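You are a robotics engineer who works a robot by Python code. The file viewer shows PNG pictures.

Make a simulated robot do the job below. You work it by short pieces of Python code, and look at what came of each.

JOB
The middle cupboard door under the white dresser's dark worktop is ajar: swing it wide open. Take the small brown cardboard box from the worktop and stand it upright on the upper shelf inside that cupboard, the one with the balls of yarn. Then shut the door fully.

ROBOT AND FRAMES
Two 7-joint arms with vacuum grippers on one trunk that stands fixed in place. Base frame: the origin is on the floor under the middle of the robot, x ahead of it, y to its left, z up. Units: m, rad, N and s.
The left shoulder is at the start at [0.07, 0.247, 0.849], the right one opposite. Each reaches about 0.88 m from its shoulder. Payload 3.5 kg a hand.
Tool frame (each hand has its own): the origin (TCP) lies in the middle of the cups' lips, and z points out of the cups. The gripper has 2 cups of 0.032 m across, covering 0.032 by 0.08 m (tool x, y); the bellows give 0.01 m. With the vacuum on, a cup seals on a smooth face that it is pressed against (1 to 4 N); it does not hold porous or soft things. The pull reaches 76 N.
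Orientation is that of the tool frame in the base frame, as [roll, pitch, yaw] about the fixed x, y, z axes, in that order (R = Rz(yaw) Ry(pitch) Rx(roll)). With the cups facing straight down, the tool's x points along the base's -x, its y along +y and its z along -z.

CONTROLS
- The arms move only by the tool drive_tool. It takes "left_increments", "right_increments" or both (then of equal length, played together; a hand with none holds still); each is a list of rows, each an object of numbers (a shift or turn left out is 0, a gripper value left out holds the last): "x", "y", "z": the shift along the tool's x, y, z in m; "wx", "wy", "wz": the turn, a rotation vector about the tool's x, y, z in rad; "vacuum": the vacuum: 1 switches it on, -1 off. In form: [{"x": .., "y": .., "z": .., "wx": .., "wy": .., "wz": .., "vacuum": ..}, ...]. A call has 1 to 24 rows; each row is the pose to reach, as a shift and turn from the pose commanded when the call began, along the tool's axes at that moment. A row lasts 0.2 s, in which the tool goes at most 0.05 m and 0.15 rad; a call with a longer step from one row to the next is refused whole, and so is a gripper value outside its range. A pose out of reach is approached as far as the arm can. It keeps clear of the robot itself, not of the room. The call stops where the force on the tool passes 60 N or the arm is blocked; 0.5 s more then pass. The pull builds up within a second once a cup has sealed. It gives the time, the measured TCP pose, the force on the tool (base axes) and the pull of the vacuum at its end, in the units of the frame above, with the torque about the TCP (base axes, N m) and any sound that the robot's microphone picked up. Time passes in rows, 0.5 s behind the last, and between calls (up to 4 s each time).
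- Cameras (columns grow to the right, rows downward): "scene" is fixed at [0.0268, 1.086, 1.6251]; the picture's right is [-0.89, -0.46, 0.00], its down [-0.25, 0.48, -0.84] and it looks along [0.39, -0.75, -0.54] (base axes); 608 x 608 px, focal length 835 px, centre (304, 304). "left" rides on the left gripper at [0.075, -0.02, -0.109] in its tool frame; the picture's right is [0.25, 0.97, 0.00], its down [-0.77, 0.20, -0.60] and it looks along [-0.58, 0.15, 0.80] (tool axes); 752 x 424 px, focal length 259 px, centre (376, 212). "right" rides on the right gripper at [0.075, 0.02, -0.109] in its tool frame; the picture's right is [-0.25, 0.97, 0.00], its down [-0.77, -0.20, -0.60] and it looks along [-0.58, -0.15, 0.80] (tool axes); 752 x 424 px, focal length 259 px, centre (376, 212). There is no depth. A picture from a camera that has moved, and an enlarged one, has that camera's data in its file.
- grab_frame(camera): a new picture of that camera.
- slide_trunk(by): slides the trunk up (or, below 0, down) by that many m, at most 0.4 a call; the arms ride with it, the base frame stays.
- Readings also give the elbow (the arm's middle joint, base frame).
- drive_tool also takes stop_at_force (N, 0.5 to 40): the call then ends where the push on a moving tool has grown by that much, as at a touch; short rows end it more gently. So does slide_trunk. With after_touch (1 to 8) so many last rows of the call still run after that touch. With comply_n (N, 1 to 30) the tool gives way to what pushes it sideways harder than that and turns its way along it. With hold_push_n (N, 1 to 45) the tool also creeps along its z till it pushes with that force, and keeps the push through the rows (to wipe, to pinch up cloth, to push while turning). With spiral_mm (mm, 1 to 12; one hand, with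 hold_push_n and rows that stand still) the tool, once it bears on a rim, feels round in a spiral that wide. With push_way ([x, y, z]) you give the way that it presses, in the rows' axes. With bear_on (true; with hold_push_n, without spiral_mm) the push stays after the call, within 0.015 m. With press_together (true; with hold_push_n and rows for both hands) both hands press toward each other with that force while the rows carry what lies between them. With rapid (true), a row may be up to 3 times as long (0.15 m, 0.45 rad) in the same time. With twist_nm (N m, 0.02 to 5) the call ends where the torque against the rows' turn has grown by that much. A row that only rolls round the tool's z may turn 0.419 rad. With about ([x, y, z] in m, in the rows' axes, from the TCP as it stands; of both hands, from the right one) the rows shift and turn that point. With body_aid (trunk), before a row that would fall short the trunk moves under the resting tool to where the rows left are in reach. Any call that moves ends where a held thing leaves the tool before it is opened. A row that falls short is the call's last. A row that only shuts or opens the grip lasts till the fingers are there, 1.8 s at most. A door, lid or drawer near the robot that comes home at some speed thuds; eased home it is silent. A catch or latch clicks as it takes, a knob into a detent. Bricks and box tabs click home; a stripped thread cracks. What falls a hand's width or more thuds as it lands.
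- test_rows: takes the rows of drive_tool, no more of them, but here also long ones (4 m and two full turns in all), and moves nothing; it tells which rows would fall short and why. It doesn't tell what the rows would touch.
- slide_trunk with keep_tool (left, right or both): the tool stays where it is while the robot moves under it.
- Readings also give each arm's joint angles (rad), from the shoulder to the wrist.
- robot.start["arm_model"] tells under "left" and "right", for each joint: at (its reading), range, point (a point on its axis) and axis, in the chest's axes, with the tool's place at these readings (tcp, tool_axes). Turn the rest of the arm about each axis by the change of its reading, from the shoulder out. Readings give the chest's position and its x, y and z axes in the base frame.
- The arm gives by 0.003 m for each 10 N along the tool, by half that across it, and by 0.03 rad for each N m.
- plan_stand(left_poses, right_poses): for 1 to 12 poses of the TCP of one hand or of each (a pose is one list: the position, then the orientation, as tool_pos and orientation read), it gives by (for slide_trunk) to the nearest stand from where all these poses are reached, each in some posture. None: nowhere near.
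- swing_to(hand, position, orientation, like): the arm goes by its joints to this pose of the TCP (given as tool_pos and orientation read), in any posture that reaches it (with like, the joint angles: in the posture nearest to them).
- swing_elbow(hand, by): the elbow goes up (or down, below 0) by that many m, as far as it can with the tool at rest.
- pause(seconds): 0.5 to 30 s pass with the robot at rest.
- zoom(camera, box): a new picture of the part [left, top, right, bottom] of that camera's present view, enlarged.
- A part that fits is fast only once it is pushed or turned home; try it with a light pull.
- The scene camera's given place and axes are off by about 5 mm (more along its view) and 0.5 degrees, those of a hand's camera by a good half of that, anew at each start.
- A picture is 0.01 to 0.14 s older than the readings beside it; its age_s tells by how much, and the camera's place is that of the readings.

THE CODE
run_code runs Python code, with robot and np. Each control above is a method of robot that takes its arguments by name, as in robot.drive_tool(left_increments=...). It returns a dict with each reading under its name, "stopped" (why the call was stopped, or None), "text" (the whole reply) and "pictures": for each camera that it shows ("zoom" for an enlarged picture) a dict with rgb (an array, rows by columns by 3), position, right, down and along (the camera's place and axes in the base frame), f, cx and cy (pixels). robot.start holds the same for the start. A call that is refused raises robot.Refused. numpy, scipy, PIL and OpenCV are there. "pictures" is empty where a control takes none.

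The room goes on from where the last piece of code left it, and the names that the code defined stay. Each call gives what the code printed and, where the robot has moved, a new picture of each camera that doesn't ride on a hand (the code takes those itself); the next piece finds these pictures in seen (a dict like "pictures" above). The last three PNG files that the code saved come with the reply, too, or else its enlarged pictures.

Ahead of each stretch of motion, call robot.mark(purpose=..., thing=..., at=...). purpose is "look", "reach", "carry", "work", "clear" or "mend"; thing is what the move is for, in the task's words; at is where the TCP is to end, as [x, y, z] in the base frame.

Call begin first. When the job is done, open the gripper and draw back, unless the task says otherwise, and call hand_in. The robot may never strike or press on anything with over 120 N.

Request:
begin()

```text
The code runs in /workdir/runs/start0.
time: 0.0
left_tool_pos: [0.4994, 0.0899, 0.7851]
left_orientation: [3.14, 0.001, -3.142]
left_ft_force: [-0.6, -0.5, 0.6]
left_torque: [0.0, 0.01, -0.04]
left_pull: 0.0
left_joint angles: [2.655, 0.002, 0.539, 1.805, 0.386, -0.874, 0.183]
left_elbow: [0.2605, 0.2289, 1.1532]
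right_tool_pos: [0.3748, -0.265, 0.7646]
right_orientation: [3.141, 0.001, 3.14]
right_ft_force: [-0.5, 0.1, -0.9]
right_torque: [-0.03, 0.01, 0.04]
right_pull: 0.1
right_joint angles: [2.957, -0.291, -0.337, 2.354, -0.428, -0.656, -0.024]
right_elbow: [0.1632, -0.1557, 1.1822]
trunk travel left (down, up): [-0.345, 0.495]
chest position: [0.0001, -0.0004, 0.8493]
chest axes: [[1.0, 0.0, -0.0001], [0.0, 1.0, 0.0], [0.0001, 0.0, 1.0]]
at 0 s; pictures: scene
```

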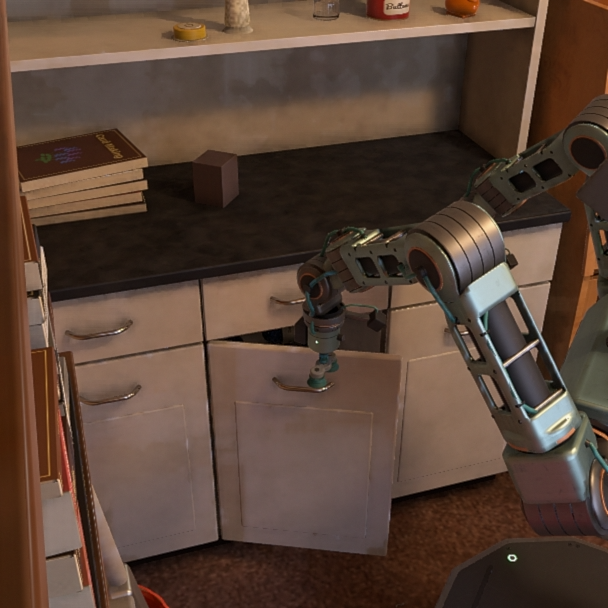

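```python
from PIL import Image
import json
print({k:(v if k not in('pictures',) else None) for k,v in robot.start.items()})
def save(p,name,scale=1):
    im=Image.fromarray(np.asarray(p['rgb']).astype(np.uint8))
    if scale!=1: im=im.resize((int(im.width*scale),int(im.height*scale)),Image.LANCZOS)
    im.save(name)
S0=robot.start['pictures']['scene']
L0=robot.grab_frame(camera='left')['pictures']['left']
R0=robot.grab_frame(camera='right')['pictures']['right']
save(S0,'s0.png',2);save(L0,'l0.png',2);save(R0,'r0.png',2)
for p in (S0,L0,R0): print({k:v for k,v in p.items() if k!='rgb'})
```

```text
{'stopped': None, 'text': 'time: 0.0\nleft_tool_pos: [0.4994, 0.0899, 0.7851]\nleft_orientation: [3.14, 0.001, -3.142]\nleft_ft_force: [-0.6, -0.5, 0.6]\nleft_torque: [0.0, 0.01, -0.04]\nleft_pull: 0.0\nleft_joint angles: [2.655, 0.002, 0.539, 1.805, 0.386, -0.874, 0.183]\nleft_elbow: [0.2605, 0.2289, 1.1532]\nright_tool_pos: [0.3748, -0.265, 0.7646]\nright_orientation: [3.141, 0.001, 3.14]\nright_ft_force: [-0.5, 0.1, -0.9]\nright_torque: [-0.03, 0.01, 0.04]\nright_pull: 0.1\nright_joint angles: [2.957, -0.291, -0.337, 2.354, -0.428, -0.656, -0.024]\nright_elbow: [0.1632, -0.1557, 1.1822]\ntrunk travel left (down, up): [-0.345, 0.495]\nchest position: [0.0001, -0.0004, 0.8493]\nchest axes: [[1.0, 0.0, -0.0001], [0.0, 1.0, 0.0], [0.0001, 0.0, 1.0]]', 'time': 0.0, 'left_tool_pos': [0.4994, 0.0899, 0.7851], 'left_orientation': [3.14, 0.001, -3.142], 'left_ft_force': [-0.6, -0.5, 0.6], 'left_torque': [0.0, 0.01, -0.04], 'left_pull': 0.0, 'left_joint angles': [2.655, 0.002, 0.539, 1.805, 0.386, -0.874, 0.183], 'left_elbow': [0.2605, 0.2289, 1.1532], 'right_tool_pos': [0.3748, -0.265, 0.7646], 'right_orientation': [3.141, 0.001, 3.14], 'right_ft_force': [-0.5, 0.1, -0.9], 'right_torque':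 [-0.03, 0.01, 0.04], 'right_pull': 0.1, 'right_joint angles': [2.957, -0.291, -0.337, 2.354, -0.428, -0.656, -0.024], 'right_elbow': [0.1632, -0.1557, 1.1822], 'trunk travel left (down, up)': [-0.345, 0.495], 'chest position': [0.0001, -0.0004, 0.8493], 'chest axes': [[1.0, 0.0, -0.0001], [0.0, 1.0, 0.0], [0.0001, 0.0, 1.0]], 'pictures': None, 'arm_model': {'left': {'at': [2.65499, 0.00192, 0.53983, 1.80432, 0.38659, -0.87458, 0.18378], 'range': [[-1.15192, 2.96706], [-0.40143, 2.56563], [-2.56563, 2.56563], [0.03491, 2.51327], [-1.46608, 1.46608], [-2.00713, 2.00713], [-3.00197, 3.00197]], 'point': [[0.0699, 0.1742, 0.0001], [0.0699, 0.2467, 0.0001], [0.12, 0.2469, 0.0948], [0.2605, 0.2314, 0.3035], [0.4414, 0.0996, 0.1752], [0.5, 0.0887, 0.1254], [0.5, 0.0887, 0.0704]], 'axis': [[0.0, -1.0, 0.0], [-0.884, 0.0, 0.4674], [-0.4674, -0.0019, -0.884], [0.4537, 0.8578, -0.2418], [0.6304, -0.1171, 0.7674], [-0.1827, -0.9832, 0.0], [-0.0001, 0.0001, 1.0]], 'slides': [False, False, False, False, False, False, False], 'tcp': [0.5, 0.0887, -0.0646], 'tool_axes': [[-1.0, 0.0, -0.0001], [0.0, 1.0, -0.0001], [0.0001, -0.0001, -1.0]]}, 'right': {'at': [2.95606, -0.29199, -0.3372, 2.35445, -0.42673, -0.65589, -0.02461], 'range': [[-1.15192, 2.96706], [-0.40143, 2.56563], [-2.56563, 2.56563], [0.03491, 2.51327], [-1.46608, 1.46608], [-2.00713, 2.00713], [-3.00197, 3.00197]], 'point': [[0.0699, -0.1742, 0.0001], [0.0699, -0.2467, 0.0001], [0.0888, -0.2158, 0.101], [0.1623, -0.1537, 0.3338], [0.3265, -0.2638, 0.1681], [0.3738, -0.265, 0.1066], [0.3739, -0.265, 0.0516]], 'axis': [[0.0, -1.0, 0.0], [0.9829, 0.0, -0.1843], [0.1765, 0.2879, 0.9413], [0.2751, 0.9037, -0.328], [-0.7921, 0.0197, -0.61], [-0.0249, -0.9997, 0.0], [0.0002, 0.0, -1.0]], 'slides': [False, False, False, False, False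, False, False], 'tcp': [0.3739, -0.265, -0.0834], 'tool_axes': [[-1.0, 0.0003, -0.0002], [0.0003, 1.0, 0.0], [0.0002, 0.0, -1.0]]}}}
{'position': array([0.0268, 1.086 , 1.6251]), 'right': array([-0.8875, -0.4607,  0.    ]), 'down': array([-0.2475,  0.4769, -0.8434]), 'along': array([ 0.3886, -0.7485, -0.5373]), 'f': 835.2, 'cx': 304.0, 'cy': 304.0, 'age_s': 0.054}
{'position': array([0.4259, 0.07  , 0.8936]), 'right': array([-2.533e-01,  9.674e-01,  6.000e-04]), 'down': array([0.7709, 0.2015, 0.6042]), 'along': array([ 0.5844,  0.1535, -0.7968]), 'f': 259.1, 'cx': 376.0, 'cy': 212.0, 'age_s': 0.032}
{'position': array([ 0.299 , -0.2442,  0.8751]), 'right': array([ 2.540e-01,  9.672e-01, -3.000e-04]), 'down': array([ 0.7714, -0.2023,  0.6034]), 'along': array([ 0.5835, -0.1535, -0.7974]), 'f': 259.1, 'cx': 376.0, 'cy': 212.0, 'age_s': 0.054}
at 0 s; pictures: s0.png, l0.png, r0.png
```

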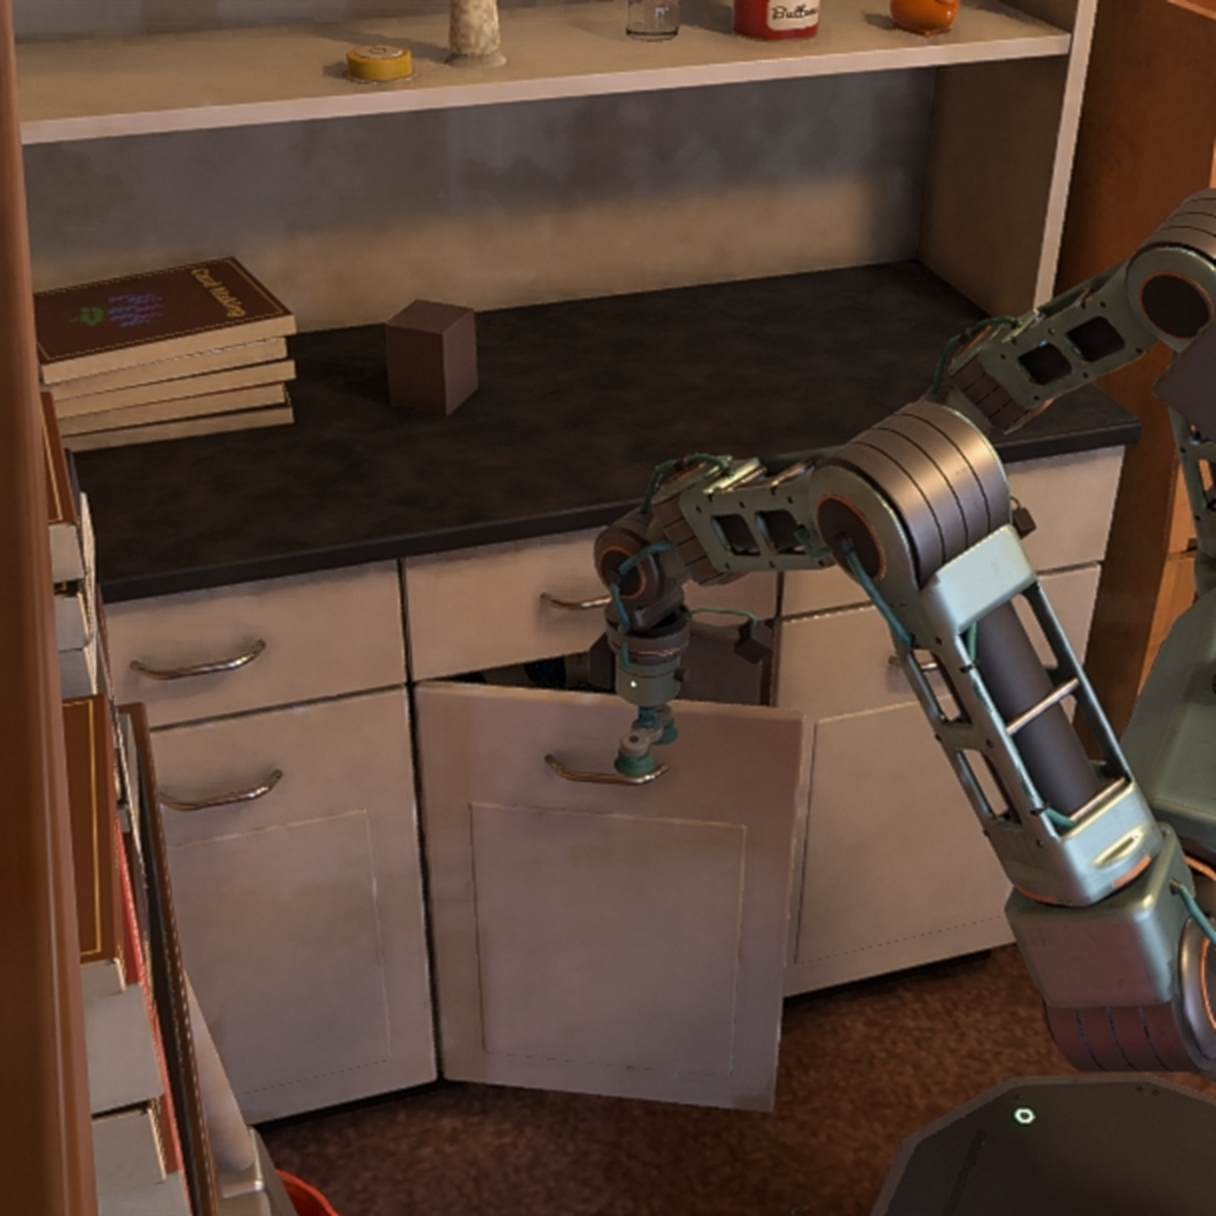

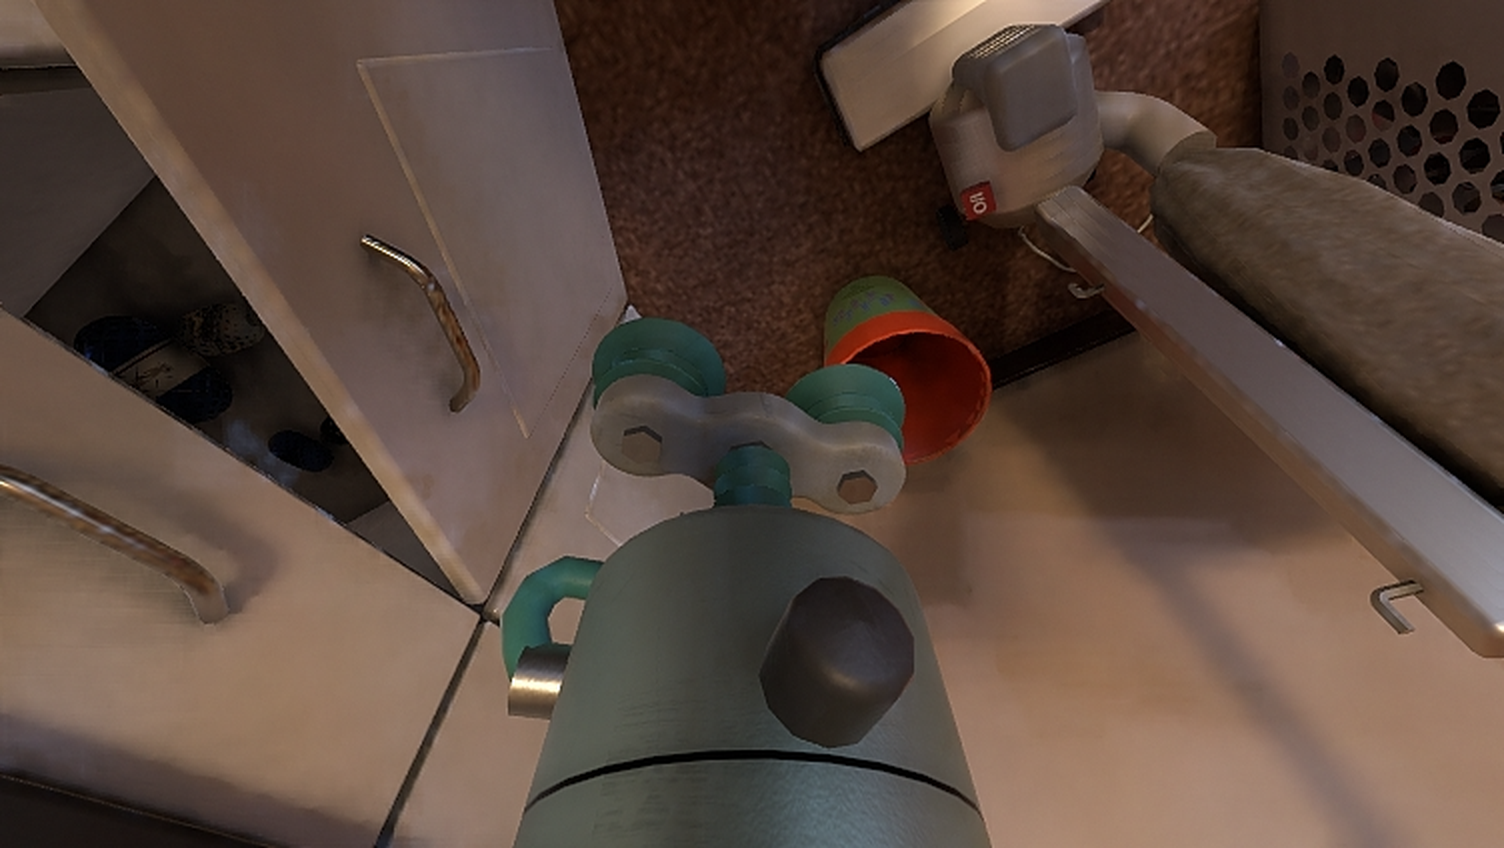

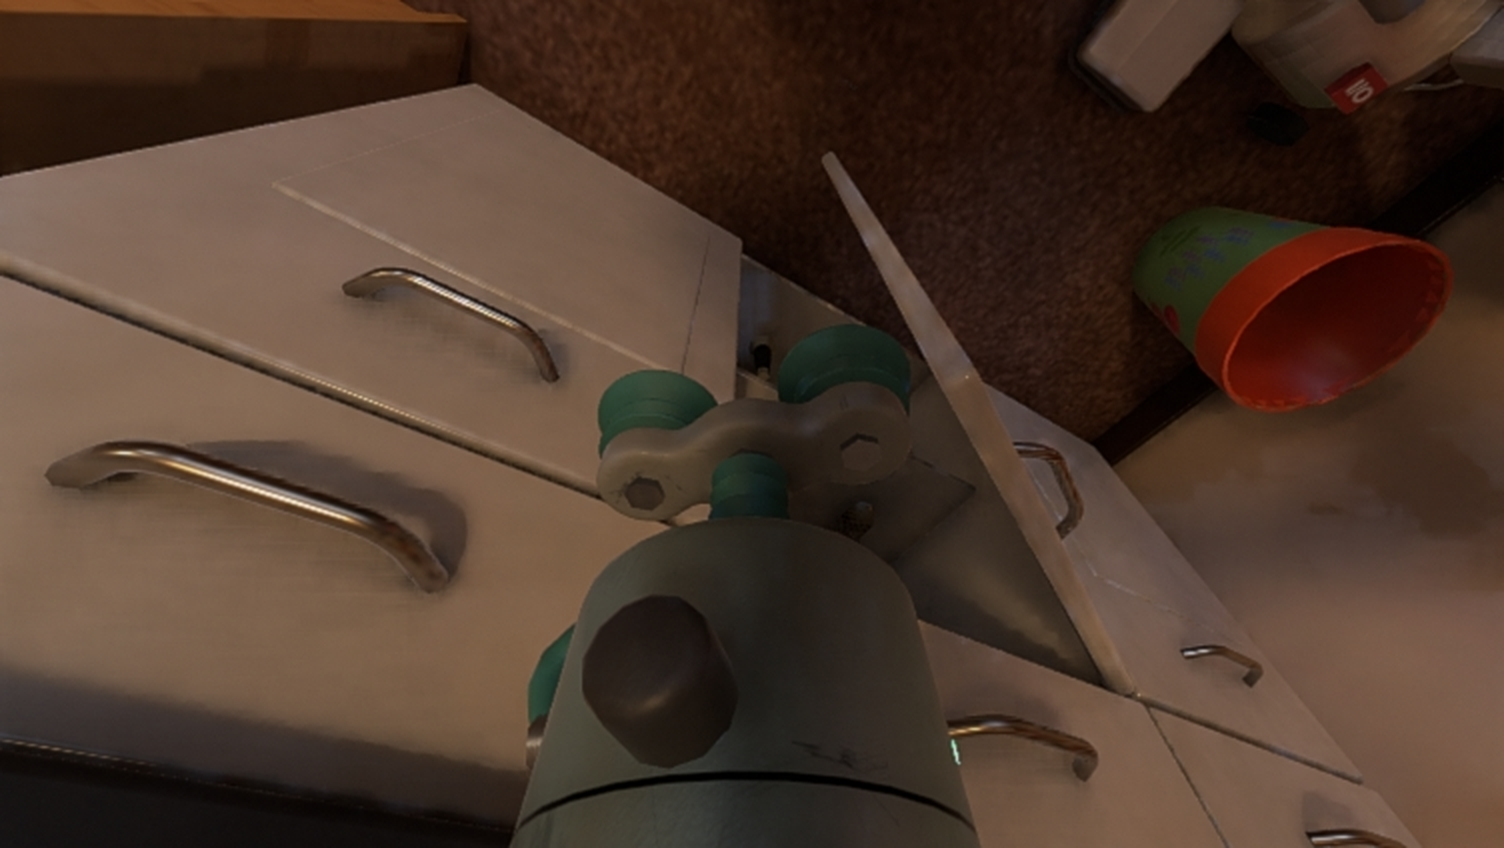

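```python
np.set_printoptions(precision=4,suppress=True)
def ray(p,u,v):
    d=np.array(p['along'])+np.array(p['right'])*(u-p['cx'])/p['f']+np.array(p['down'])*(v-p['cy'])/p['f']
    return np.array(p['position']),d/np.linalg.norm(d)
def tri(*obs):
    A=np.zeros((3,3));b=np.zeros(3);rs=[]
    for p,u,v in obs:
        o,d=ray(p,u,v);M=np.eye(3)-np.outer(d,d);A+=M;b+=M@o;rs.append((o,M))
    x=np.linalg.solve(A,b)
    return x,[round(float(np.linalg.norm(M@(x-o))),4) for o,M in rs]
def proj(p,X):
    d=np.array(X)-p['position'];z=d@p['along']
    return np.array([p['cx']+p['f']*(d@p['right'])/z,p['cy']+p['f']*(d@p['down'])/z])
def onz(p,u,v,z):
    o,d=ray(p,u,v);return o+d*(z-o[2])/d[2]
def onplane(p,u,v,P,n):
    o,d=ray(p,u,v);return o+d*((np.array(P)-o)@n)/(d@n)
print('hinge top',tri((S0,409/2,684/2),(L0,487/2,612/2),(R0,1140/2,698/2)))
print('free top',tri((S0,803/2,712/2),(R0,968/2,378/2)))
print('free bot',tri((S0,773/2,1110/2),(R0,832/2,153/2)))
print('hinge bot',tri((S0,440/2,1078/2),(L0,628/2,305/2)))
print('right door bot left',tri((S0,785/2,998/2),(R0,742/2,240/2)))
print('handle door L',tri((S0,549/2,760/2),(L0,457/2,408/2)))
print('handle door R',tri((S0,664/2,768/2),(L0,366/2,240/2),(R0,1015/2,449/2)))
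print('drawer handle L',tri((S0,545/2,598/2),(L0,212/2,618/2),(R0,1084/2,775/2)))
print('left door handle L',tri((S0,275/2,775/2),(R0,1186/2,654/2)))
Z1=robot.zoom(camera='scene',box=[166,130,266,230])['pictures']['zoom']
print({k:v for k,v in Z1.items() if k!='rgb'},Z1['rgb'].shape)
Z2=robot.zoom(camera='scene',box=[190,280,420,510])['pictures']['zoom']
save(Z1,'z1.png');save(Z2,'z2.png',2)
```

```text
hinge top (array([ 0.832 , -0.0374,  0.6601]), [0.0035, 0.003, 0.0023])
free top (array([ 0.4632, -0.1759,  0.6584]), [0.005, 0.005])
free bot (array([ 0.4588, -0.1723,  0.0954]), [0.0061, 0.0061])
hinge bot (array([ 0.8302, -0.0364,  0.093 ]), [0.0035, 0.0035])
right door bot left (array([ 0.5183, -0.3187,  0.1234]), [0.0068, 0.0068])
handle door L (array([ 0.7031, -0.0883,  0.5762]), [0.0023, 0.0023])
handle door R (array([ 0.5832, -0.1217,  0.5859]), [0.0067, 0.0059, 0.0019])
drawer handle L (array([ 0.7282, -0.1337,  0.7426]), [0.0024, 0.0029, 0.0012])
left door handle L (array([0.9299, 0.0685, 0.5839]), [0.0023, 0.0023])
{'position': array([0.0268, 1.086 , 1.6251]), 'right': array([-0.8875, -0.4607,  0.    ]), 'down': array([-0.2475,  0.4769, -0.8434]), 'along': array([ 0.3886, -0.7485, -0.5373]), 'f': 5078.2, 'cx': 839.0, 'cy': 1057.9, 'age_s': 0.054} (608, 608, 3)
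at 0 s; pictures: z1.png, z2.png
```

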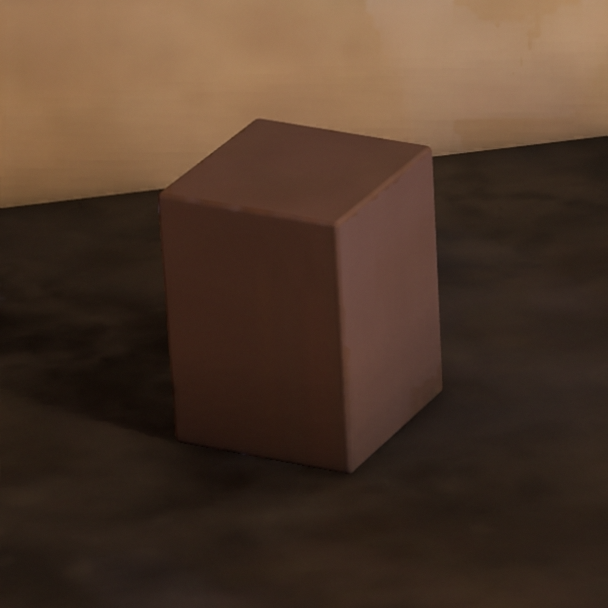

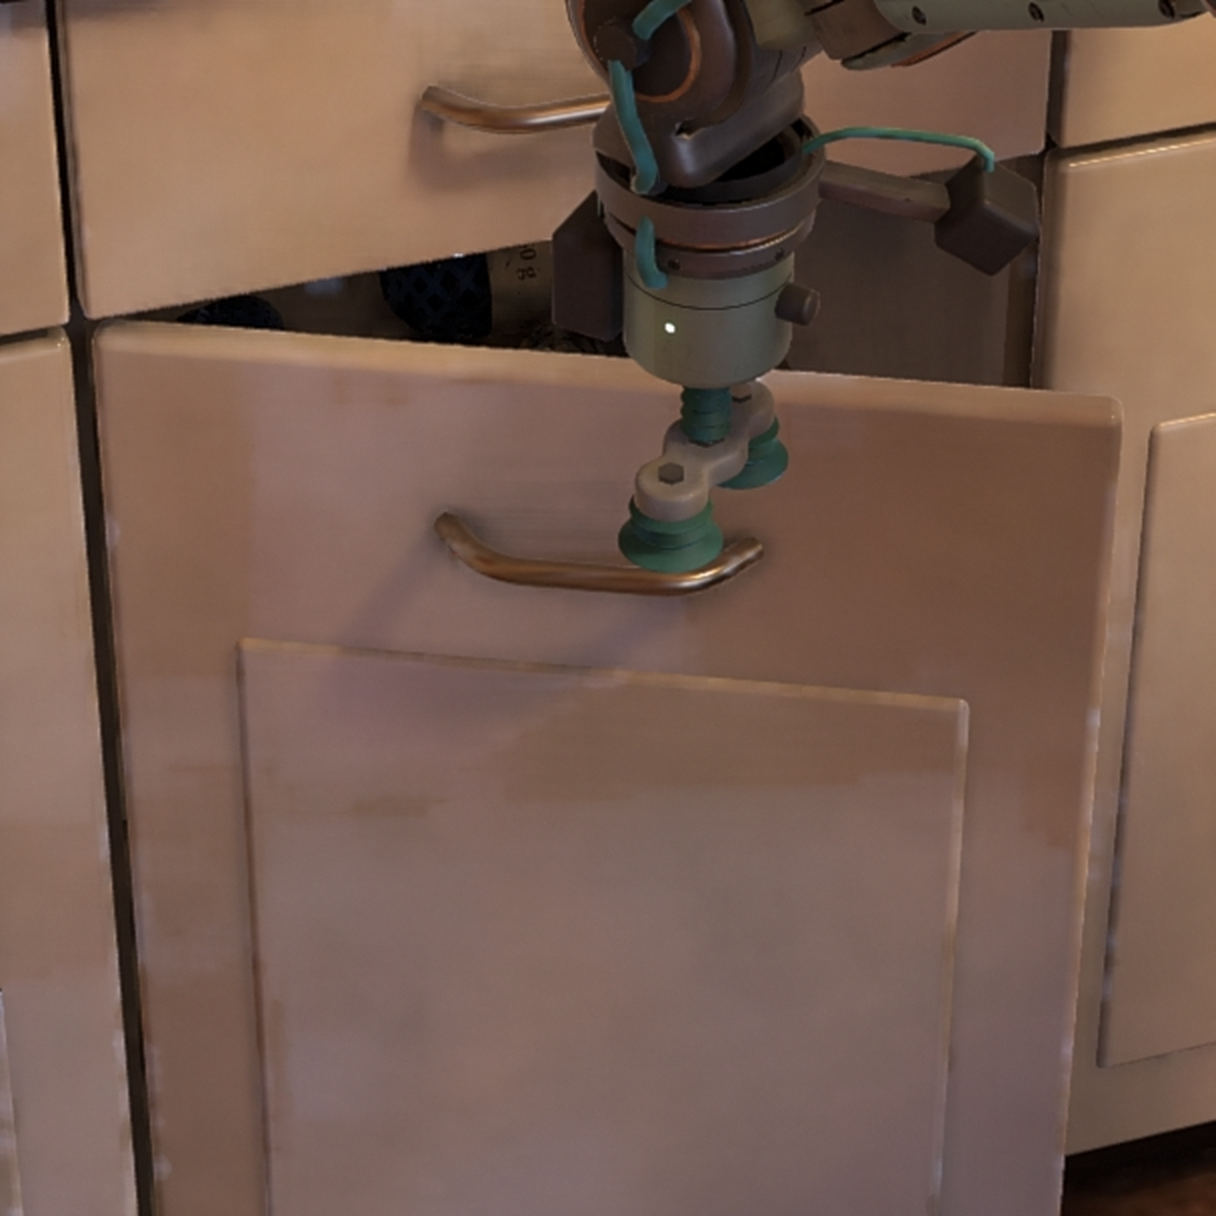

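```python
for nm,(p,u,v) in {'S hinge cross':(Z2,78/2,322/2),'S right cross':(Z2,1046/2,150/2),'S far right':(S0,1101/2,563/2),'S left':(S0,150/2,729/2),
  'R hinge cross':(R0,1142/2,699/2),'R leftend':(R0,1362/2,780/2),'R a':(R0,0,268/2),'R b':(R0,598/2,494/2),'L cross':(L0,487/2,612/2),'L a':(L0,20/2,316/2),
  'S free top front':(Z2,1120/2,412/2),'S hinge top front':(Z2,95/2,335/2)}.items():
    print(nm,onz(p,u,v,0.662))
Z3=robot.zoom(camera='scene',box=[0,200,300,500])['pictures']['zoom']
Z4=robot.zoom(camera='scene',box=[308,0,608,300])['pictures']['zoom']
Z5=robot.zoom(camera='left',box=[0,20,280,320])['pictures']['zoom']
def saveg(p,name,scale=1,g=0.55):
    a=(np.asarray(p['rgb'])/255.)**g*255
    save({'rgb':a},name,scale)
saveg(Z3,'z3.png',2,0.7);saveg(Z4,'z4.png',2,0.7);saveg(Z5,'z5.png',2,0.5)
print(Z5['rgb'].shape)
```

```text
S hinge cross [ 0.8366 -0.0415  0.662 ]
S right cross [ 0.557  -0.3224  0.662 ]
S far right [ 0.2763 -0.5934  0.662 ]
S left [1.015  0.1402 0.662 ]
R hinge cross [ 0.8275 -0.0357  0.662 ]
R leftend [1.0844 0.2263 0.662 ]
R a [ 0.2952 -0.57    0.662 ]
R b [ 0.4813 -0.3836  0.662 ]
L cross [ 0.8241 -0.0374  0.662 ]
L a [ 0.6219 -0.2447  0.662 ]
S free top front [ 0.4641 -0.1699  0.662 ]
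S hinge top front [ 0.8262 -0.0373  0.662 ]
(424, 752, 3)
at 0 s; pictures: z3.png, z4.png, z5.png
```

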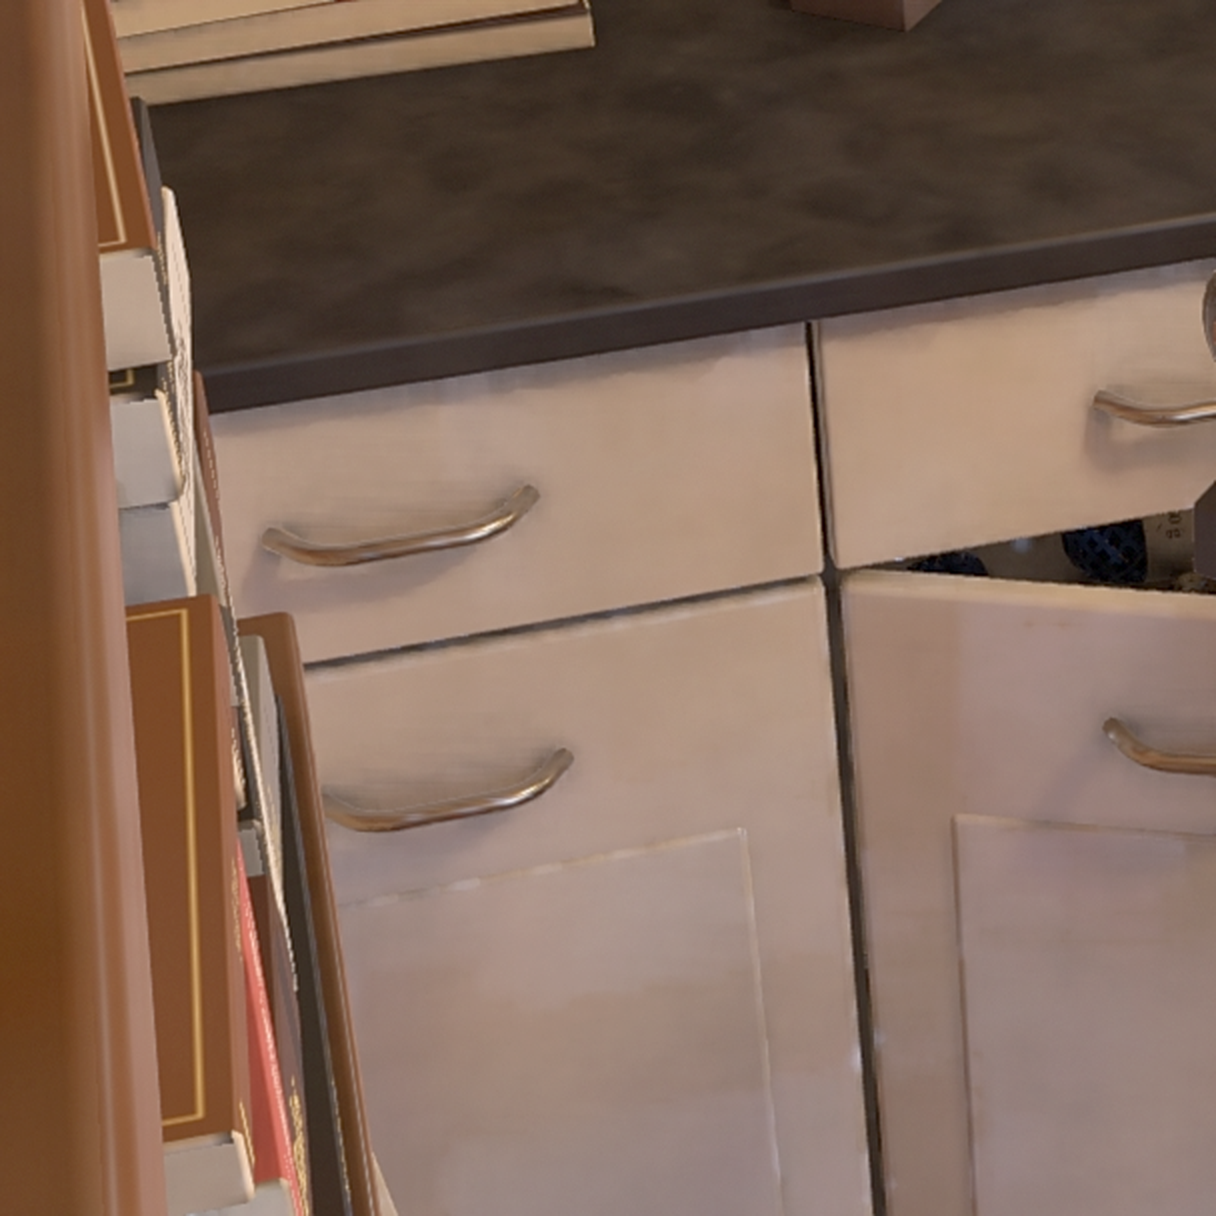

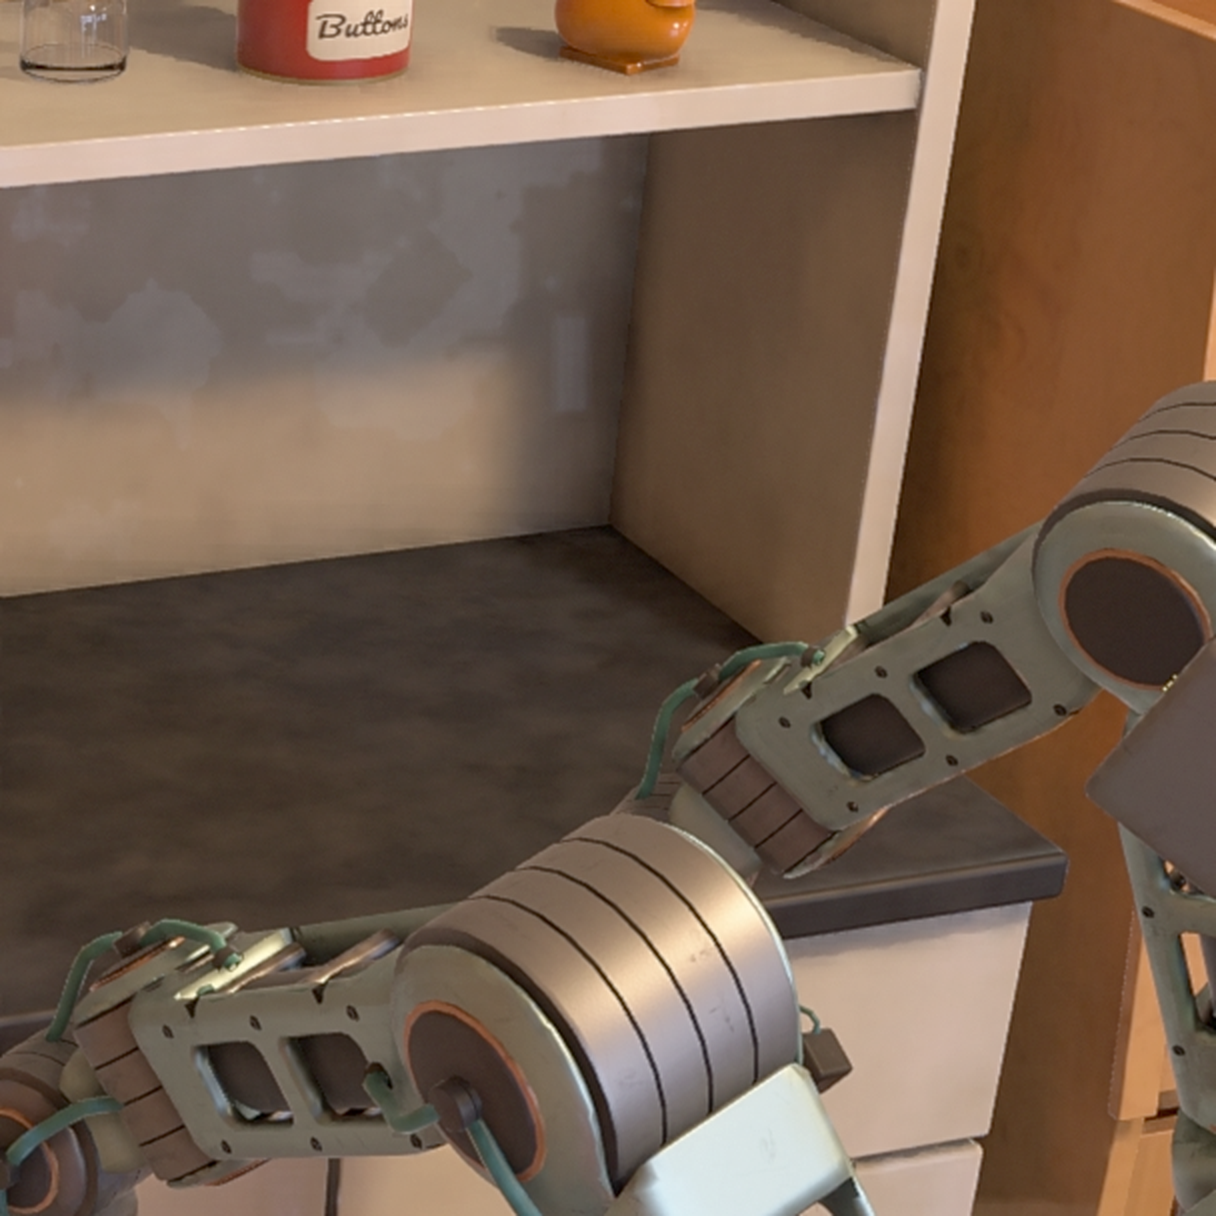

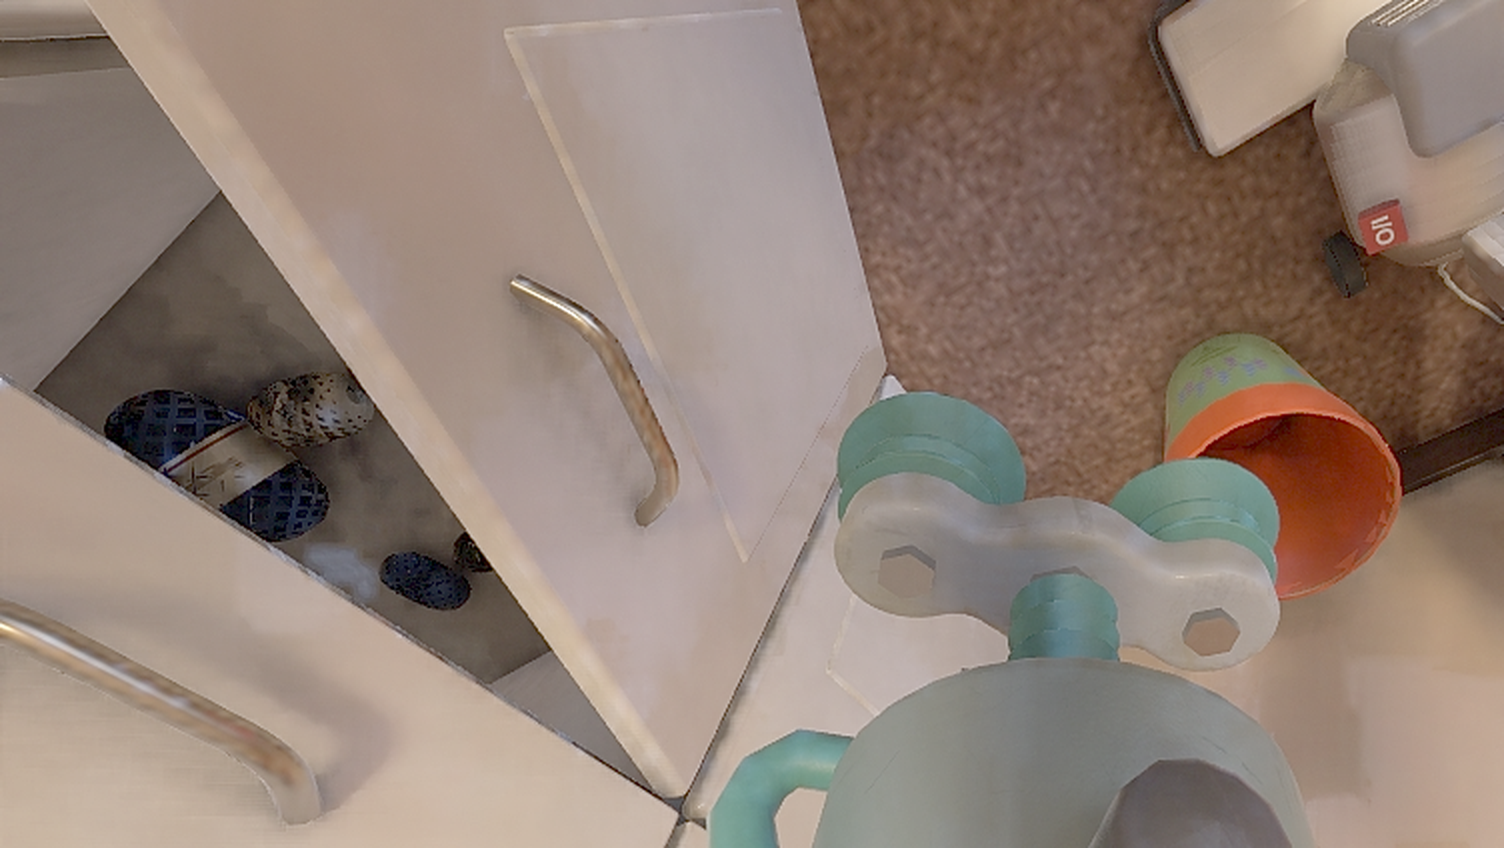

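```python
H=np.array([0.829,-0.037,0]);U=np.array([-1,-1,0])/2**.5;N=np.array([-1,1,0])/2**.5;Z=np.array([0,0,1.])
def D(X): X=np.array(X)-H;return np.array([X@U,X@N,X[2]])
def B(u,n,z): return H+u*U+n*N+z*Z
for off in (0,0.015,0.03):
    print(off,'edge top',D(onplane(Z3,812/2,277/2,B(0,off-0.007,0),N)),'edge bot',D(onplane(Z3,812/2,320/2,B(0,off-0.007,0),N)),
      'corner',D(onplane(Z4,1066/2,858/2,B(0,off-0.005,0),N)), 'R bot',D(onplane(R0,0,742/2,B(0,off,0),N)),'L bot',D(onplane(L0,0,775/2,B(0,off,0),N)))
for zt in (0.84,0.85,0.86):
    b=[onz(Z1,*q,zt) for q in [(177,439),(350,473),(442,388)]]
    print(zt,b,[D(x) for x in b],np.linalg.norm(b[0]-b[1]),np.linalg.norm(b[2]-b[1]))
    o,d=ray(Z1,336,224);t=((b[1]-o)[:2]@d[:2])/(d[:2]@d[:2]);h=(o+t*d)[2];print('top',h, h-zt)
    tp=[onz(Z1,*q,h) for q in [(161,194),(336,224),(431,148),(257,118)]];print(tp,np.mean(tp,0),D(np.mean(tp,0)))
    print('back corner',D(onz(Z4,610/2,527/2,zt)))
print('bucket rim left',tri((L0,826/2,375/2),(R0,1222/2,365/2)))
print('vac switch',tri((L0,979/2,200/2),(R0,1357/2,88/2)))
print('vac head corner',tri((L0,860/2,150/2),(R0,1150/2,110/2)))
print('vac wheel',tri((L0,952/2,226/2),(R0,1277/2,123/2)))
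print('bucket rim centre',tri((L0,908/2,398/2),(R0,1336/2,326/2)))
print('yarn small blue',tri((Z5,425/2,580/2),(Z2,232/2,318/2)))
print('yarn big blue',tri((Z5,280/2,500/2),(Z2,437/2,290/2)))
```

```text
0 edge top [-0.0001 -0.007   0.8307] edge bot [-0.0016 -0.007   0.8075] corner [ 0.8051 -0.005   0.8311] R bot [ 0.6169 -0.      0.817 ] L bot [0.1592 0.     0.817 ]
0.015 edge top [-0.0026  0.008   0.8394] edge bot [-0.0041  0.008   0.8165] corner [0.7938 0.01   0.8398] R bot [0.6106 0.015  0.8208] L bot [0.1613 0.015  0.8202]
0.03 edge top [-0.005   0.023   0.8481] edge bot [-0.0066  0.023   0.8255] corner [0.7824 0.025  0.8486] R bot [0.6044 0.03   0.8246] L bot [0.1633 0.03   0.8234]
0.84 [array([ 0.9925, -0.2629,  0.84  ]), array([ 0.9232, -0.2679,  0.84  ]), array([ 0.9309, -0.3429,  0.84  ])] [array([ 0.0442, -0.2754,  0.84  ]), array([ 0.0967, -0.2299,  0.84  ]), array([ 0.1442, -0.2884,  0.84  ])] 0.06945312008054542 0.0753484743011333
top 0.9338758146654004 0.0938758146654004
[array([ 0.9907, -0.2622,  0.9339]), array([ 0.9231, -0.268 ,  0.9339]), array([ 0.9294, -0.3404,  0.9339]), array([ 0.9989, -0.3356,  0.9339])] [ 0.9605 -0.3015  0.9339] [ 0.094  -0.2801  0.9339]
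back corner [ 0.7819 -0.4948  0.84  ]
0.85 [array([ 0.9802, -0.2458,  0.85  ]), array([ 0.9118, -0.2507,  0.85  ]), array([ 0.9194, -0.3247,  0.85  ])] [array([ 0.0407, -0.2545,  0.85  ]), array([ 0.0925, -0.2096,  0.85  ]), array([ 0.1395, -0.2674,  0.85  ])] 0.06856847965154872 0.07438874338403866
top 0.9426800967356411 0.09268009673564115
[array([ 0.9785, -0.245 ,  0.9427]), array([ 0.9117, -0.2507,  0.9427]), array([ 0.9179, -0.3223,  0.9427]), array([ 0.9866, -0.3175,  0.9427])] [ 0.9487 -0.2839  0.9427] [ 0.09   -0.2592  0.9427]
back corner [ 0.769  -0.4712  0.85  ]
0.86 [array([ 0.9679, -0.2286,  0.86  ]), array([ 0.9004, -0.2334,  0.86  ]), array([ 0.9079, -0.3065,  0.86  ])] [array([ 0.0373, -0.2337,  0.86  ]), array([ 0.0884, -0.1894,  0.86  ]), array([ 0.1348, -0.2463,  0.86  ])] 0.0676838392225518 0.07342901246694336
top 0.9514843788058819 0.0914843788058819
[array([ 0.9662, -0.2278,  0.9515]), array([ 0.9003, -0.2335,  0.9515]), array([ 0.9064, -0.3041,  0.9515]), array([ 0.9742, -0.2993,  0.9515])] [ 0.9368 -0.2662  0.9515] [ 0.0859 -0.2383  0.9515]
back corner [ 0.7562 -0.4475  0.86  ]
bucket rim left (array([0.7709, 0.2568, 0.296 ]), [0.0121, 0.0121])
vac switch (array([0.5198, 0.3987, 0.1845]), [0.0001, 0.0001])
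vac head corner (array([0.5184, 0.2566, 0.0565]), [0.0005, 0.0005])
vac wheel (array([0.5861, 0.4456, 0.036 ]), [0.0001, 0.0001])
bucket rim centre (array([0.7739, 0.3935, 0.2785]), [0.0011, 0.0011])
yarn small blue (array([ 0.9913, -0.3851,  0.3903]), [0.0086, 0.0086])
yarn big blue (array([ 0.9455, -0.5021,  0.3597]), [0.0002, 0.0002])
at 0 s; pictures: none, as the robot has not moved
```

```python
from scipy.spatial.transform import Rotation as Rot, Slerp
from scipy.optimize import least_squares
AM=robot.start['arm_model']
def rv(a,t):
    K=np.array([[0,-a[2],a[1]],[a[2],0,-a[0]],[-a[1],a[0],0]]);return np.eye(3)+np.sin(t)*K+(1-np.cos(t))*K@K
MM={h:dict(at=np.array(m['at']),pt=np.array(m['point']),ax=np.array(m['axis'])/np.linalg.norm(m['axis'],axis=1)[:,None],tcp=np.array(m['tcp']),R=np.array(m['tool_axes']).T,rg=np.array(m['range'])) for h,m in AM.items()}
def fk(h,q,cz):
    m=MM[h];R=np.eye(3);t=np.array([0,0,cz]);P=[];A=[]
    for i in range(7):
        P.append(R@m['pt'][i]+t);A.append(R@m['ax'][i])
        Ri=rv(m['ax'][i],q[i]-m['at'][i]);t=t+R@(m['pt'][i]-Ri@m['pt'][i]);R=R@Ri
    return R@m['tcp']+t,R@m['R'],np.array(P),np.array(A)
def ik(h,p,R,cz,q0,w=0.003):
    rg=MM[h]['rg'];q0=np.clip(q0,rg[:,0]+.021,rg[:,1]-.021)
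    def f(q):
        a,b,_,_=fk(h,q,cz);return np.r_[a-p,0.3*Rot.from_matrix(b@R.T).as_rotvec(),w*(q-q0)]
    s=least_squares(f,q0,bounds=(rg[:,0]+.02,rg[:,1]-.02),max_nfev=60)
    return s.x,np.linalg.norm(s.fun[:6])
def eul(R): return Rot.from_matrix(R).as_euler('xyz').tolist()
def Rm(e): return Rot.from_euler('xyz',e).as_matrix()
def frame(z,x):
    z=np.array(z,float);z/=np.linalg.norm(z);x=np.array(x,float);x=x-z*(x@z);x/=np.linalg.norm(x);return np.c_[x,np.cross(z,x),z]
def door(th):
    t=np.radians(th);return np.cos(t)*U+np.sin(t)*N,-np.sin(t)*U+np.cos(t)*N
for h in MM: print(h,np.linalg.norm(np.diff(np.r_[MM[h]['pt'],[MM[h]['tcp']]],axis=0),axis=1)); print(fk(h,np.zeros(7),0))
for nm in ('camup','camfree','camhinge'):
  for th in (0,25,60,70,80,85,90,95,100):
    d,n=door(th);R=frame(-n,{'camup':Z,'camfree':d,'camhinge':-d}[nm]);p=H+0.335*d+0.60*Z
    r=robot.plan_stand(left_poses=[list(p)+eul(R)])
    print(nm,th,r['text'][:150].replace('\n',' '))
```

```text
left [0.0725 0.1071 0.2521 0.258  0.0777 0.055  0.135 ]
(array([ 0.0699,  0.2468, -0.881 ]), array([[-1.    , -0.    ,  0.0001],
       [-0.    ,  1.    , -0.    ],
       [-0.0001, -0.    , -1.    ]]), array([[ 0.0699,  0.1742,  0.0001],
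       [ 0.0699,  0.2467,  0.0001],
       [ 0.0699,  0.2467, -0.107 ],
       [ 0.0389,  0.2467, -0.3572],
       [ 0.0699,  0.2467, -0.6133],
       [ 0.0699,  0.2467, -0.691 ],
       [ 0.0699,  0.2467, -0.746 ]]), array([[ 0.    , -1.    ,  0.    ],
       [ 1.    ,  0.    ,  0.0002],
       [-0.0002,  0.    ,  1.    ],
       [-0.0001,  1.    ,  0.    ],
       [ 1.    ,  0.0001,  0.0001],
       [ 0.0001, -1.    , -0.0001],
       [-0.0001,  0.    ,  1.    ]]))
right [0.0725 0.1072 0.2519 0.258  0.0776 0.055  0.135 ]
(array([ 0.0702, -0.2466, -0.8807]), array([[-1.    ,  0.    ,  0.0002],
       [ 0.    ,  1.    ,  0.0001],
       [-0.0002,  0.0001, -1.    ]]), array([[ 0.0699, -0.1742,  0.0001],
       [ 0.0699, -0.2467,  0.0001],
       [ 0.0699, -0.2467, -0.1071],
       [ 0.0389, -0.2467, -0.3571],
       [ 0.0701, -0.2466, -0.6131],
       [ 0.0701, -0.2466, -0.6907],
       [ 0.0702, -0.2466, -0.7457]]), array([[ 0.    , -1.    ,  0.    ],
       [-1.    ,  0.    , -0.0002],
       [ 0.0002,  0.    , -1.    ],
       [-0.    ,  1.    ,  0.    ],
       [-1.    , -0.    , -0.0002],
       [-0.    , -1.    , -0.0001],
       [ 0.0002,  0.0001, -1.    ]]))
solution.py:74: UserWarning: Gimbal lock detected. Setting third angle to zero since it is not possible to uniquely determine all angles.
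camup 0 by: -0.2
camup 25 by: 0.0
camup 60 by: 0.0
camup 70 by: -0.1
camup 80 by: -0.2
camup 85 by: -0.2
camup 90 by: None
camup 95 by: None
camup 100 by: None
camfree 0 by: -0.2
camfree 25 by: 0.0
camfree 60 by: 0.0
camfree 70 by: -0.1
camfree 80 by: -0.2
camfree 85 by: -0.2
camfree 90 by: None
camfree 95 by: None
camfree 100 by: None
camhinge 0 by: -0.2
camhinge 25 by: 0.0
camhinge 60 by: 0.0
camhinge 70 by: -0.1
camhinge 80 by: -0.2
camhinge 85 by: -0.2
camhinge 90 by: None
camhinge 95 by: None
camhinge 100 by: None
at 0 s; pictures: scene
```

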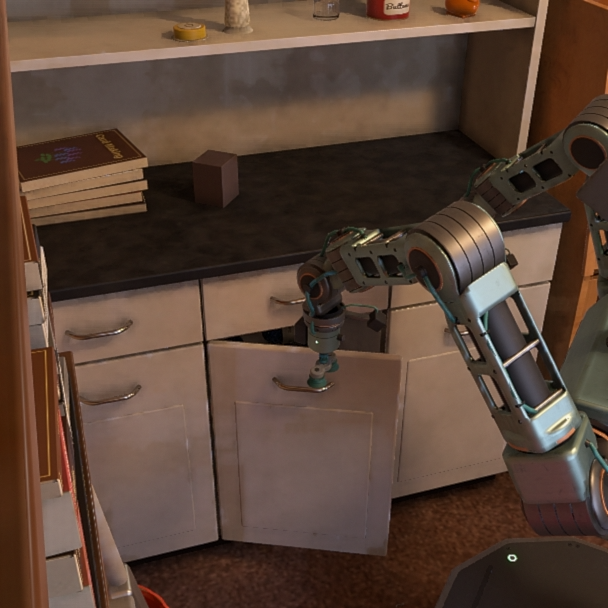

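```python
import warnings;warnings.filterwarnings('ignore')
Z6=robot.zoom(camera='scene',box=[0,408,200,608])['pictures']['zoom']
saveg(Z6,'z6.png',1.5,0.7)
print('wall',onz(L0,995/2,356/2,0),onz(L0,1112/2,310/2,0),onz(R0,1095/2,442/2,0),onz(R0,1504/2,130/2,0))
print('basket',onz(L0,1260/2,0,0),onz(L0,1262/2,140/2,0))
for q in [(1045,203),(1075,188),(1490,655),(1504,520),(1415,588),(1098,290)]:
    o,d=ray(L0,q[0]/2,q[1]/2);print(q,d,[ (o+d*(y-o[1])/d[1]).round(3) for y in (0.40,0.45,0.5)])
d0,n0=door(24.6)
for q in [(240,642),(968,702),(1122,412),(445,522),(752,547),(95,335)]:
    X=onplane(Z2,q[0]/2,q[1]/2,H,n0);print(q,(X-H)@d0,X[2])
Z7=robot.zoom(camera='scene',box=[285,220,465,400])['pictures']['zoom']
saveg(Z7,'z7.png',2,0.7)
a,b,P,A=fk('left',robot.start['left_joint angles'],0.8493)
print([ (proj(Z7,x)*2).round() for x in list(P[3:])+[a]], 2*Z7['f']/((a-Z7['position'])@Z7['along']))
```

```text
wall [0.7978 0.6625 0.    ] [0.6556 0.8212 0.    ] [1.1761 0.2963 0.    ] [0.6938 0.8033 0.    ]
basket [ 0.2219  0.7188 -0.    ] [ 0.3566  0.8588 -0.    ]
(1045, 203) [ 0.0917  0.5015 -0.8603] [array([0.486, 0.4  , 0.328]), array([0.495, 0.45 , 0.242]), array([0.505, 0.5  , 0.156])]
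(1075, 188) [ 0.0597  0.5262 -0.8483] [array([0.463, 0.4  , 0.362]), array([0.469, 0.45 , 0.281]), array([0.475, 0.5  , 0.2  ])]
(1490, 655) [ 0.3158  0.9024 -0.2932] [array([0.541, 0.4  , 0.786]), array([0.559, 0.45 , 0.77 ]), array([0.576, 0.5  , 0.754])]
(1504, 520) [ 0.2029  0.8999 -0.386 ] [array([0.5  , 0.4  , 0.752]), array([0.512, 0.45 , 0.731]), array([0.523, 0.5  , 0.709])]
(1415, 588) [ 0.3048  0.8795 -0.3656] [array([0.54 , 0.4  , 0.756]), array([0.558, 0.45 , 0.736]), array([0.575, 0.5  , 0.715])]
(1098, 290) [ 0.1756  0.6076 -0.7746] [array([0.521, 0.4  , 0.473]), array([0.536, 0.45 , 0.409]), array([0.55 , 0.5  , 0.345])]
(240, 642) 0.05177306058473415 0.5176870408858409
(968, 702) 0.3387174383916357 0.5164845502008752
(1122, 412) 0.3891597400856177 0.660122730944476
(445, 522) 0.13487190273702274 0.5850532260167978
(752, 547) 0.25335770668126983 0.5842344638171002
(95, 335) 0.0025119300270495127 0.6614818641030499
[array([1196.,  183.]), array([527., 262.]), array([302., 374.]), array([298., 578.]), array([ 289., 1043.])] 4083.350619773472
at 0 s; pictures: z6.png, z7.png
```

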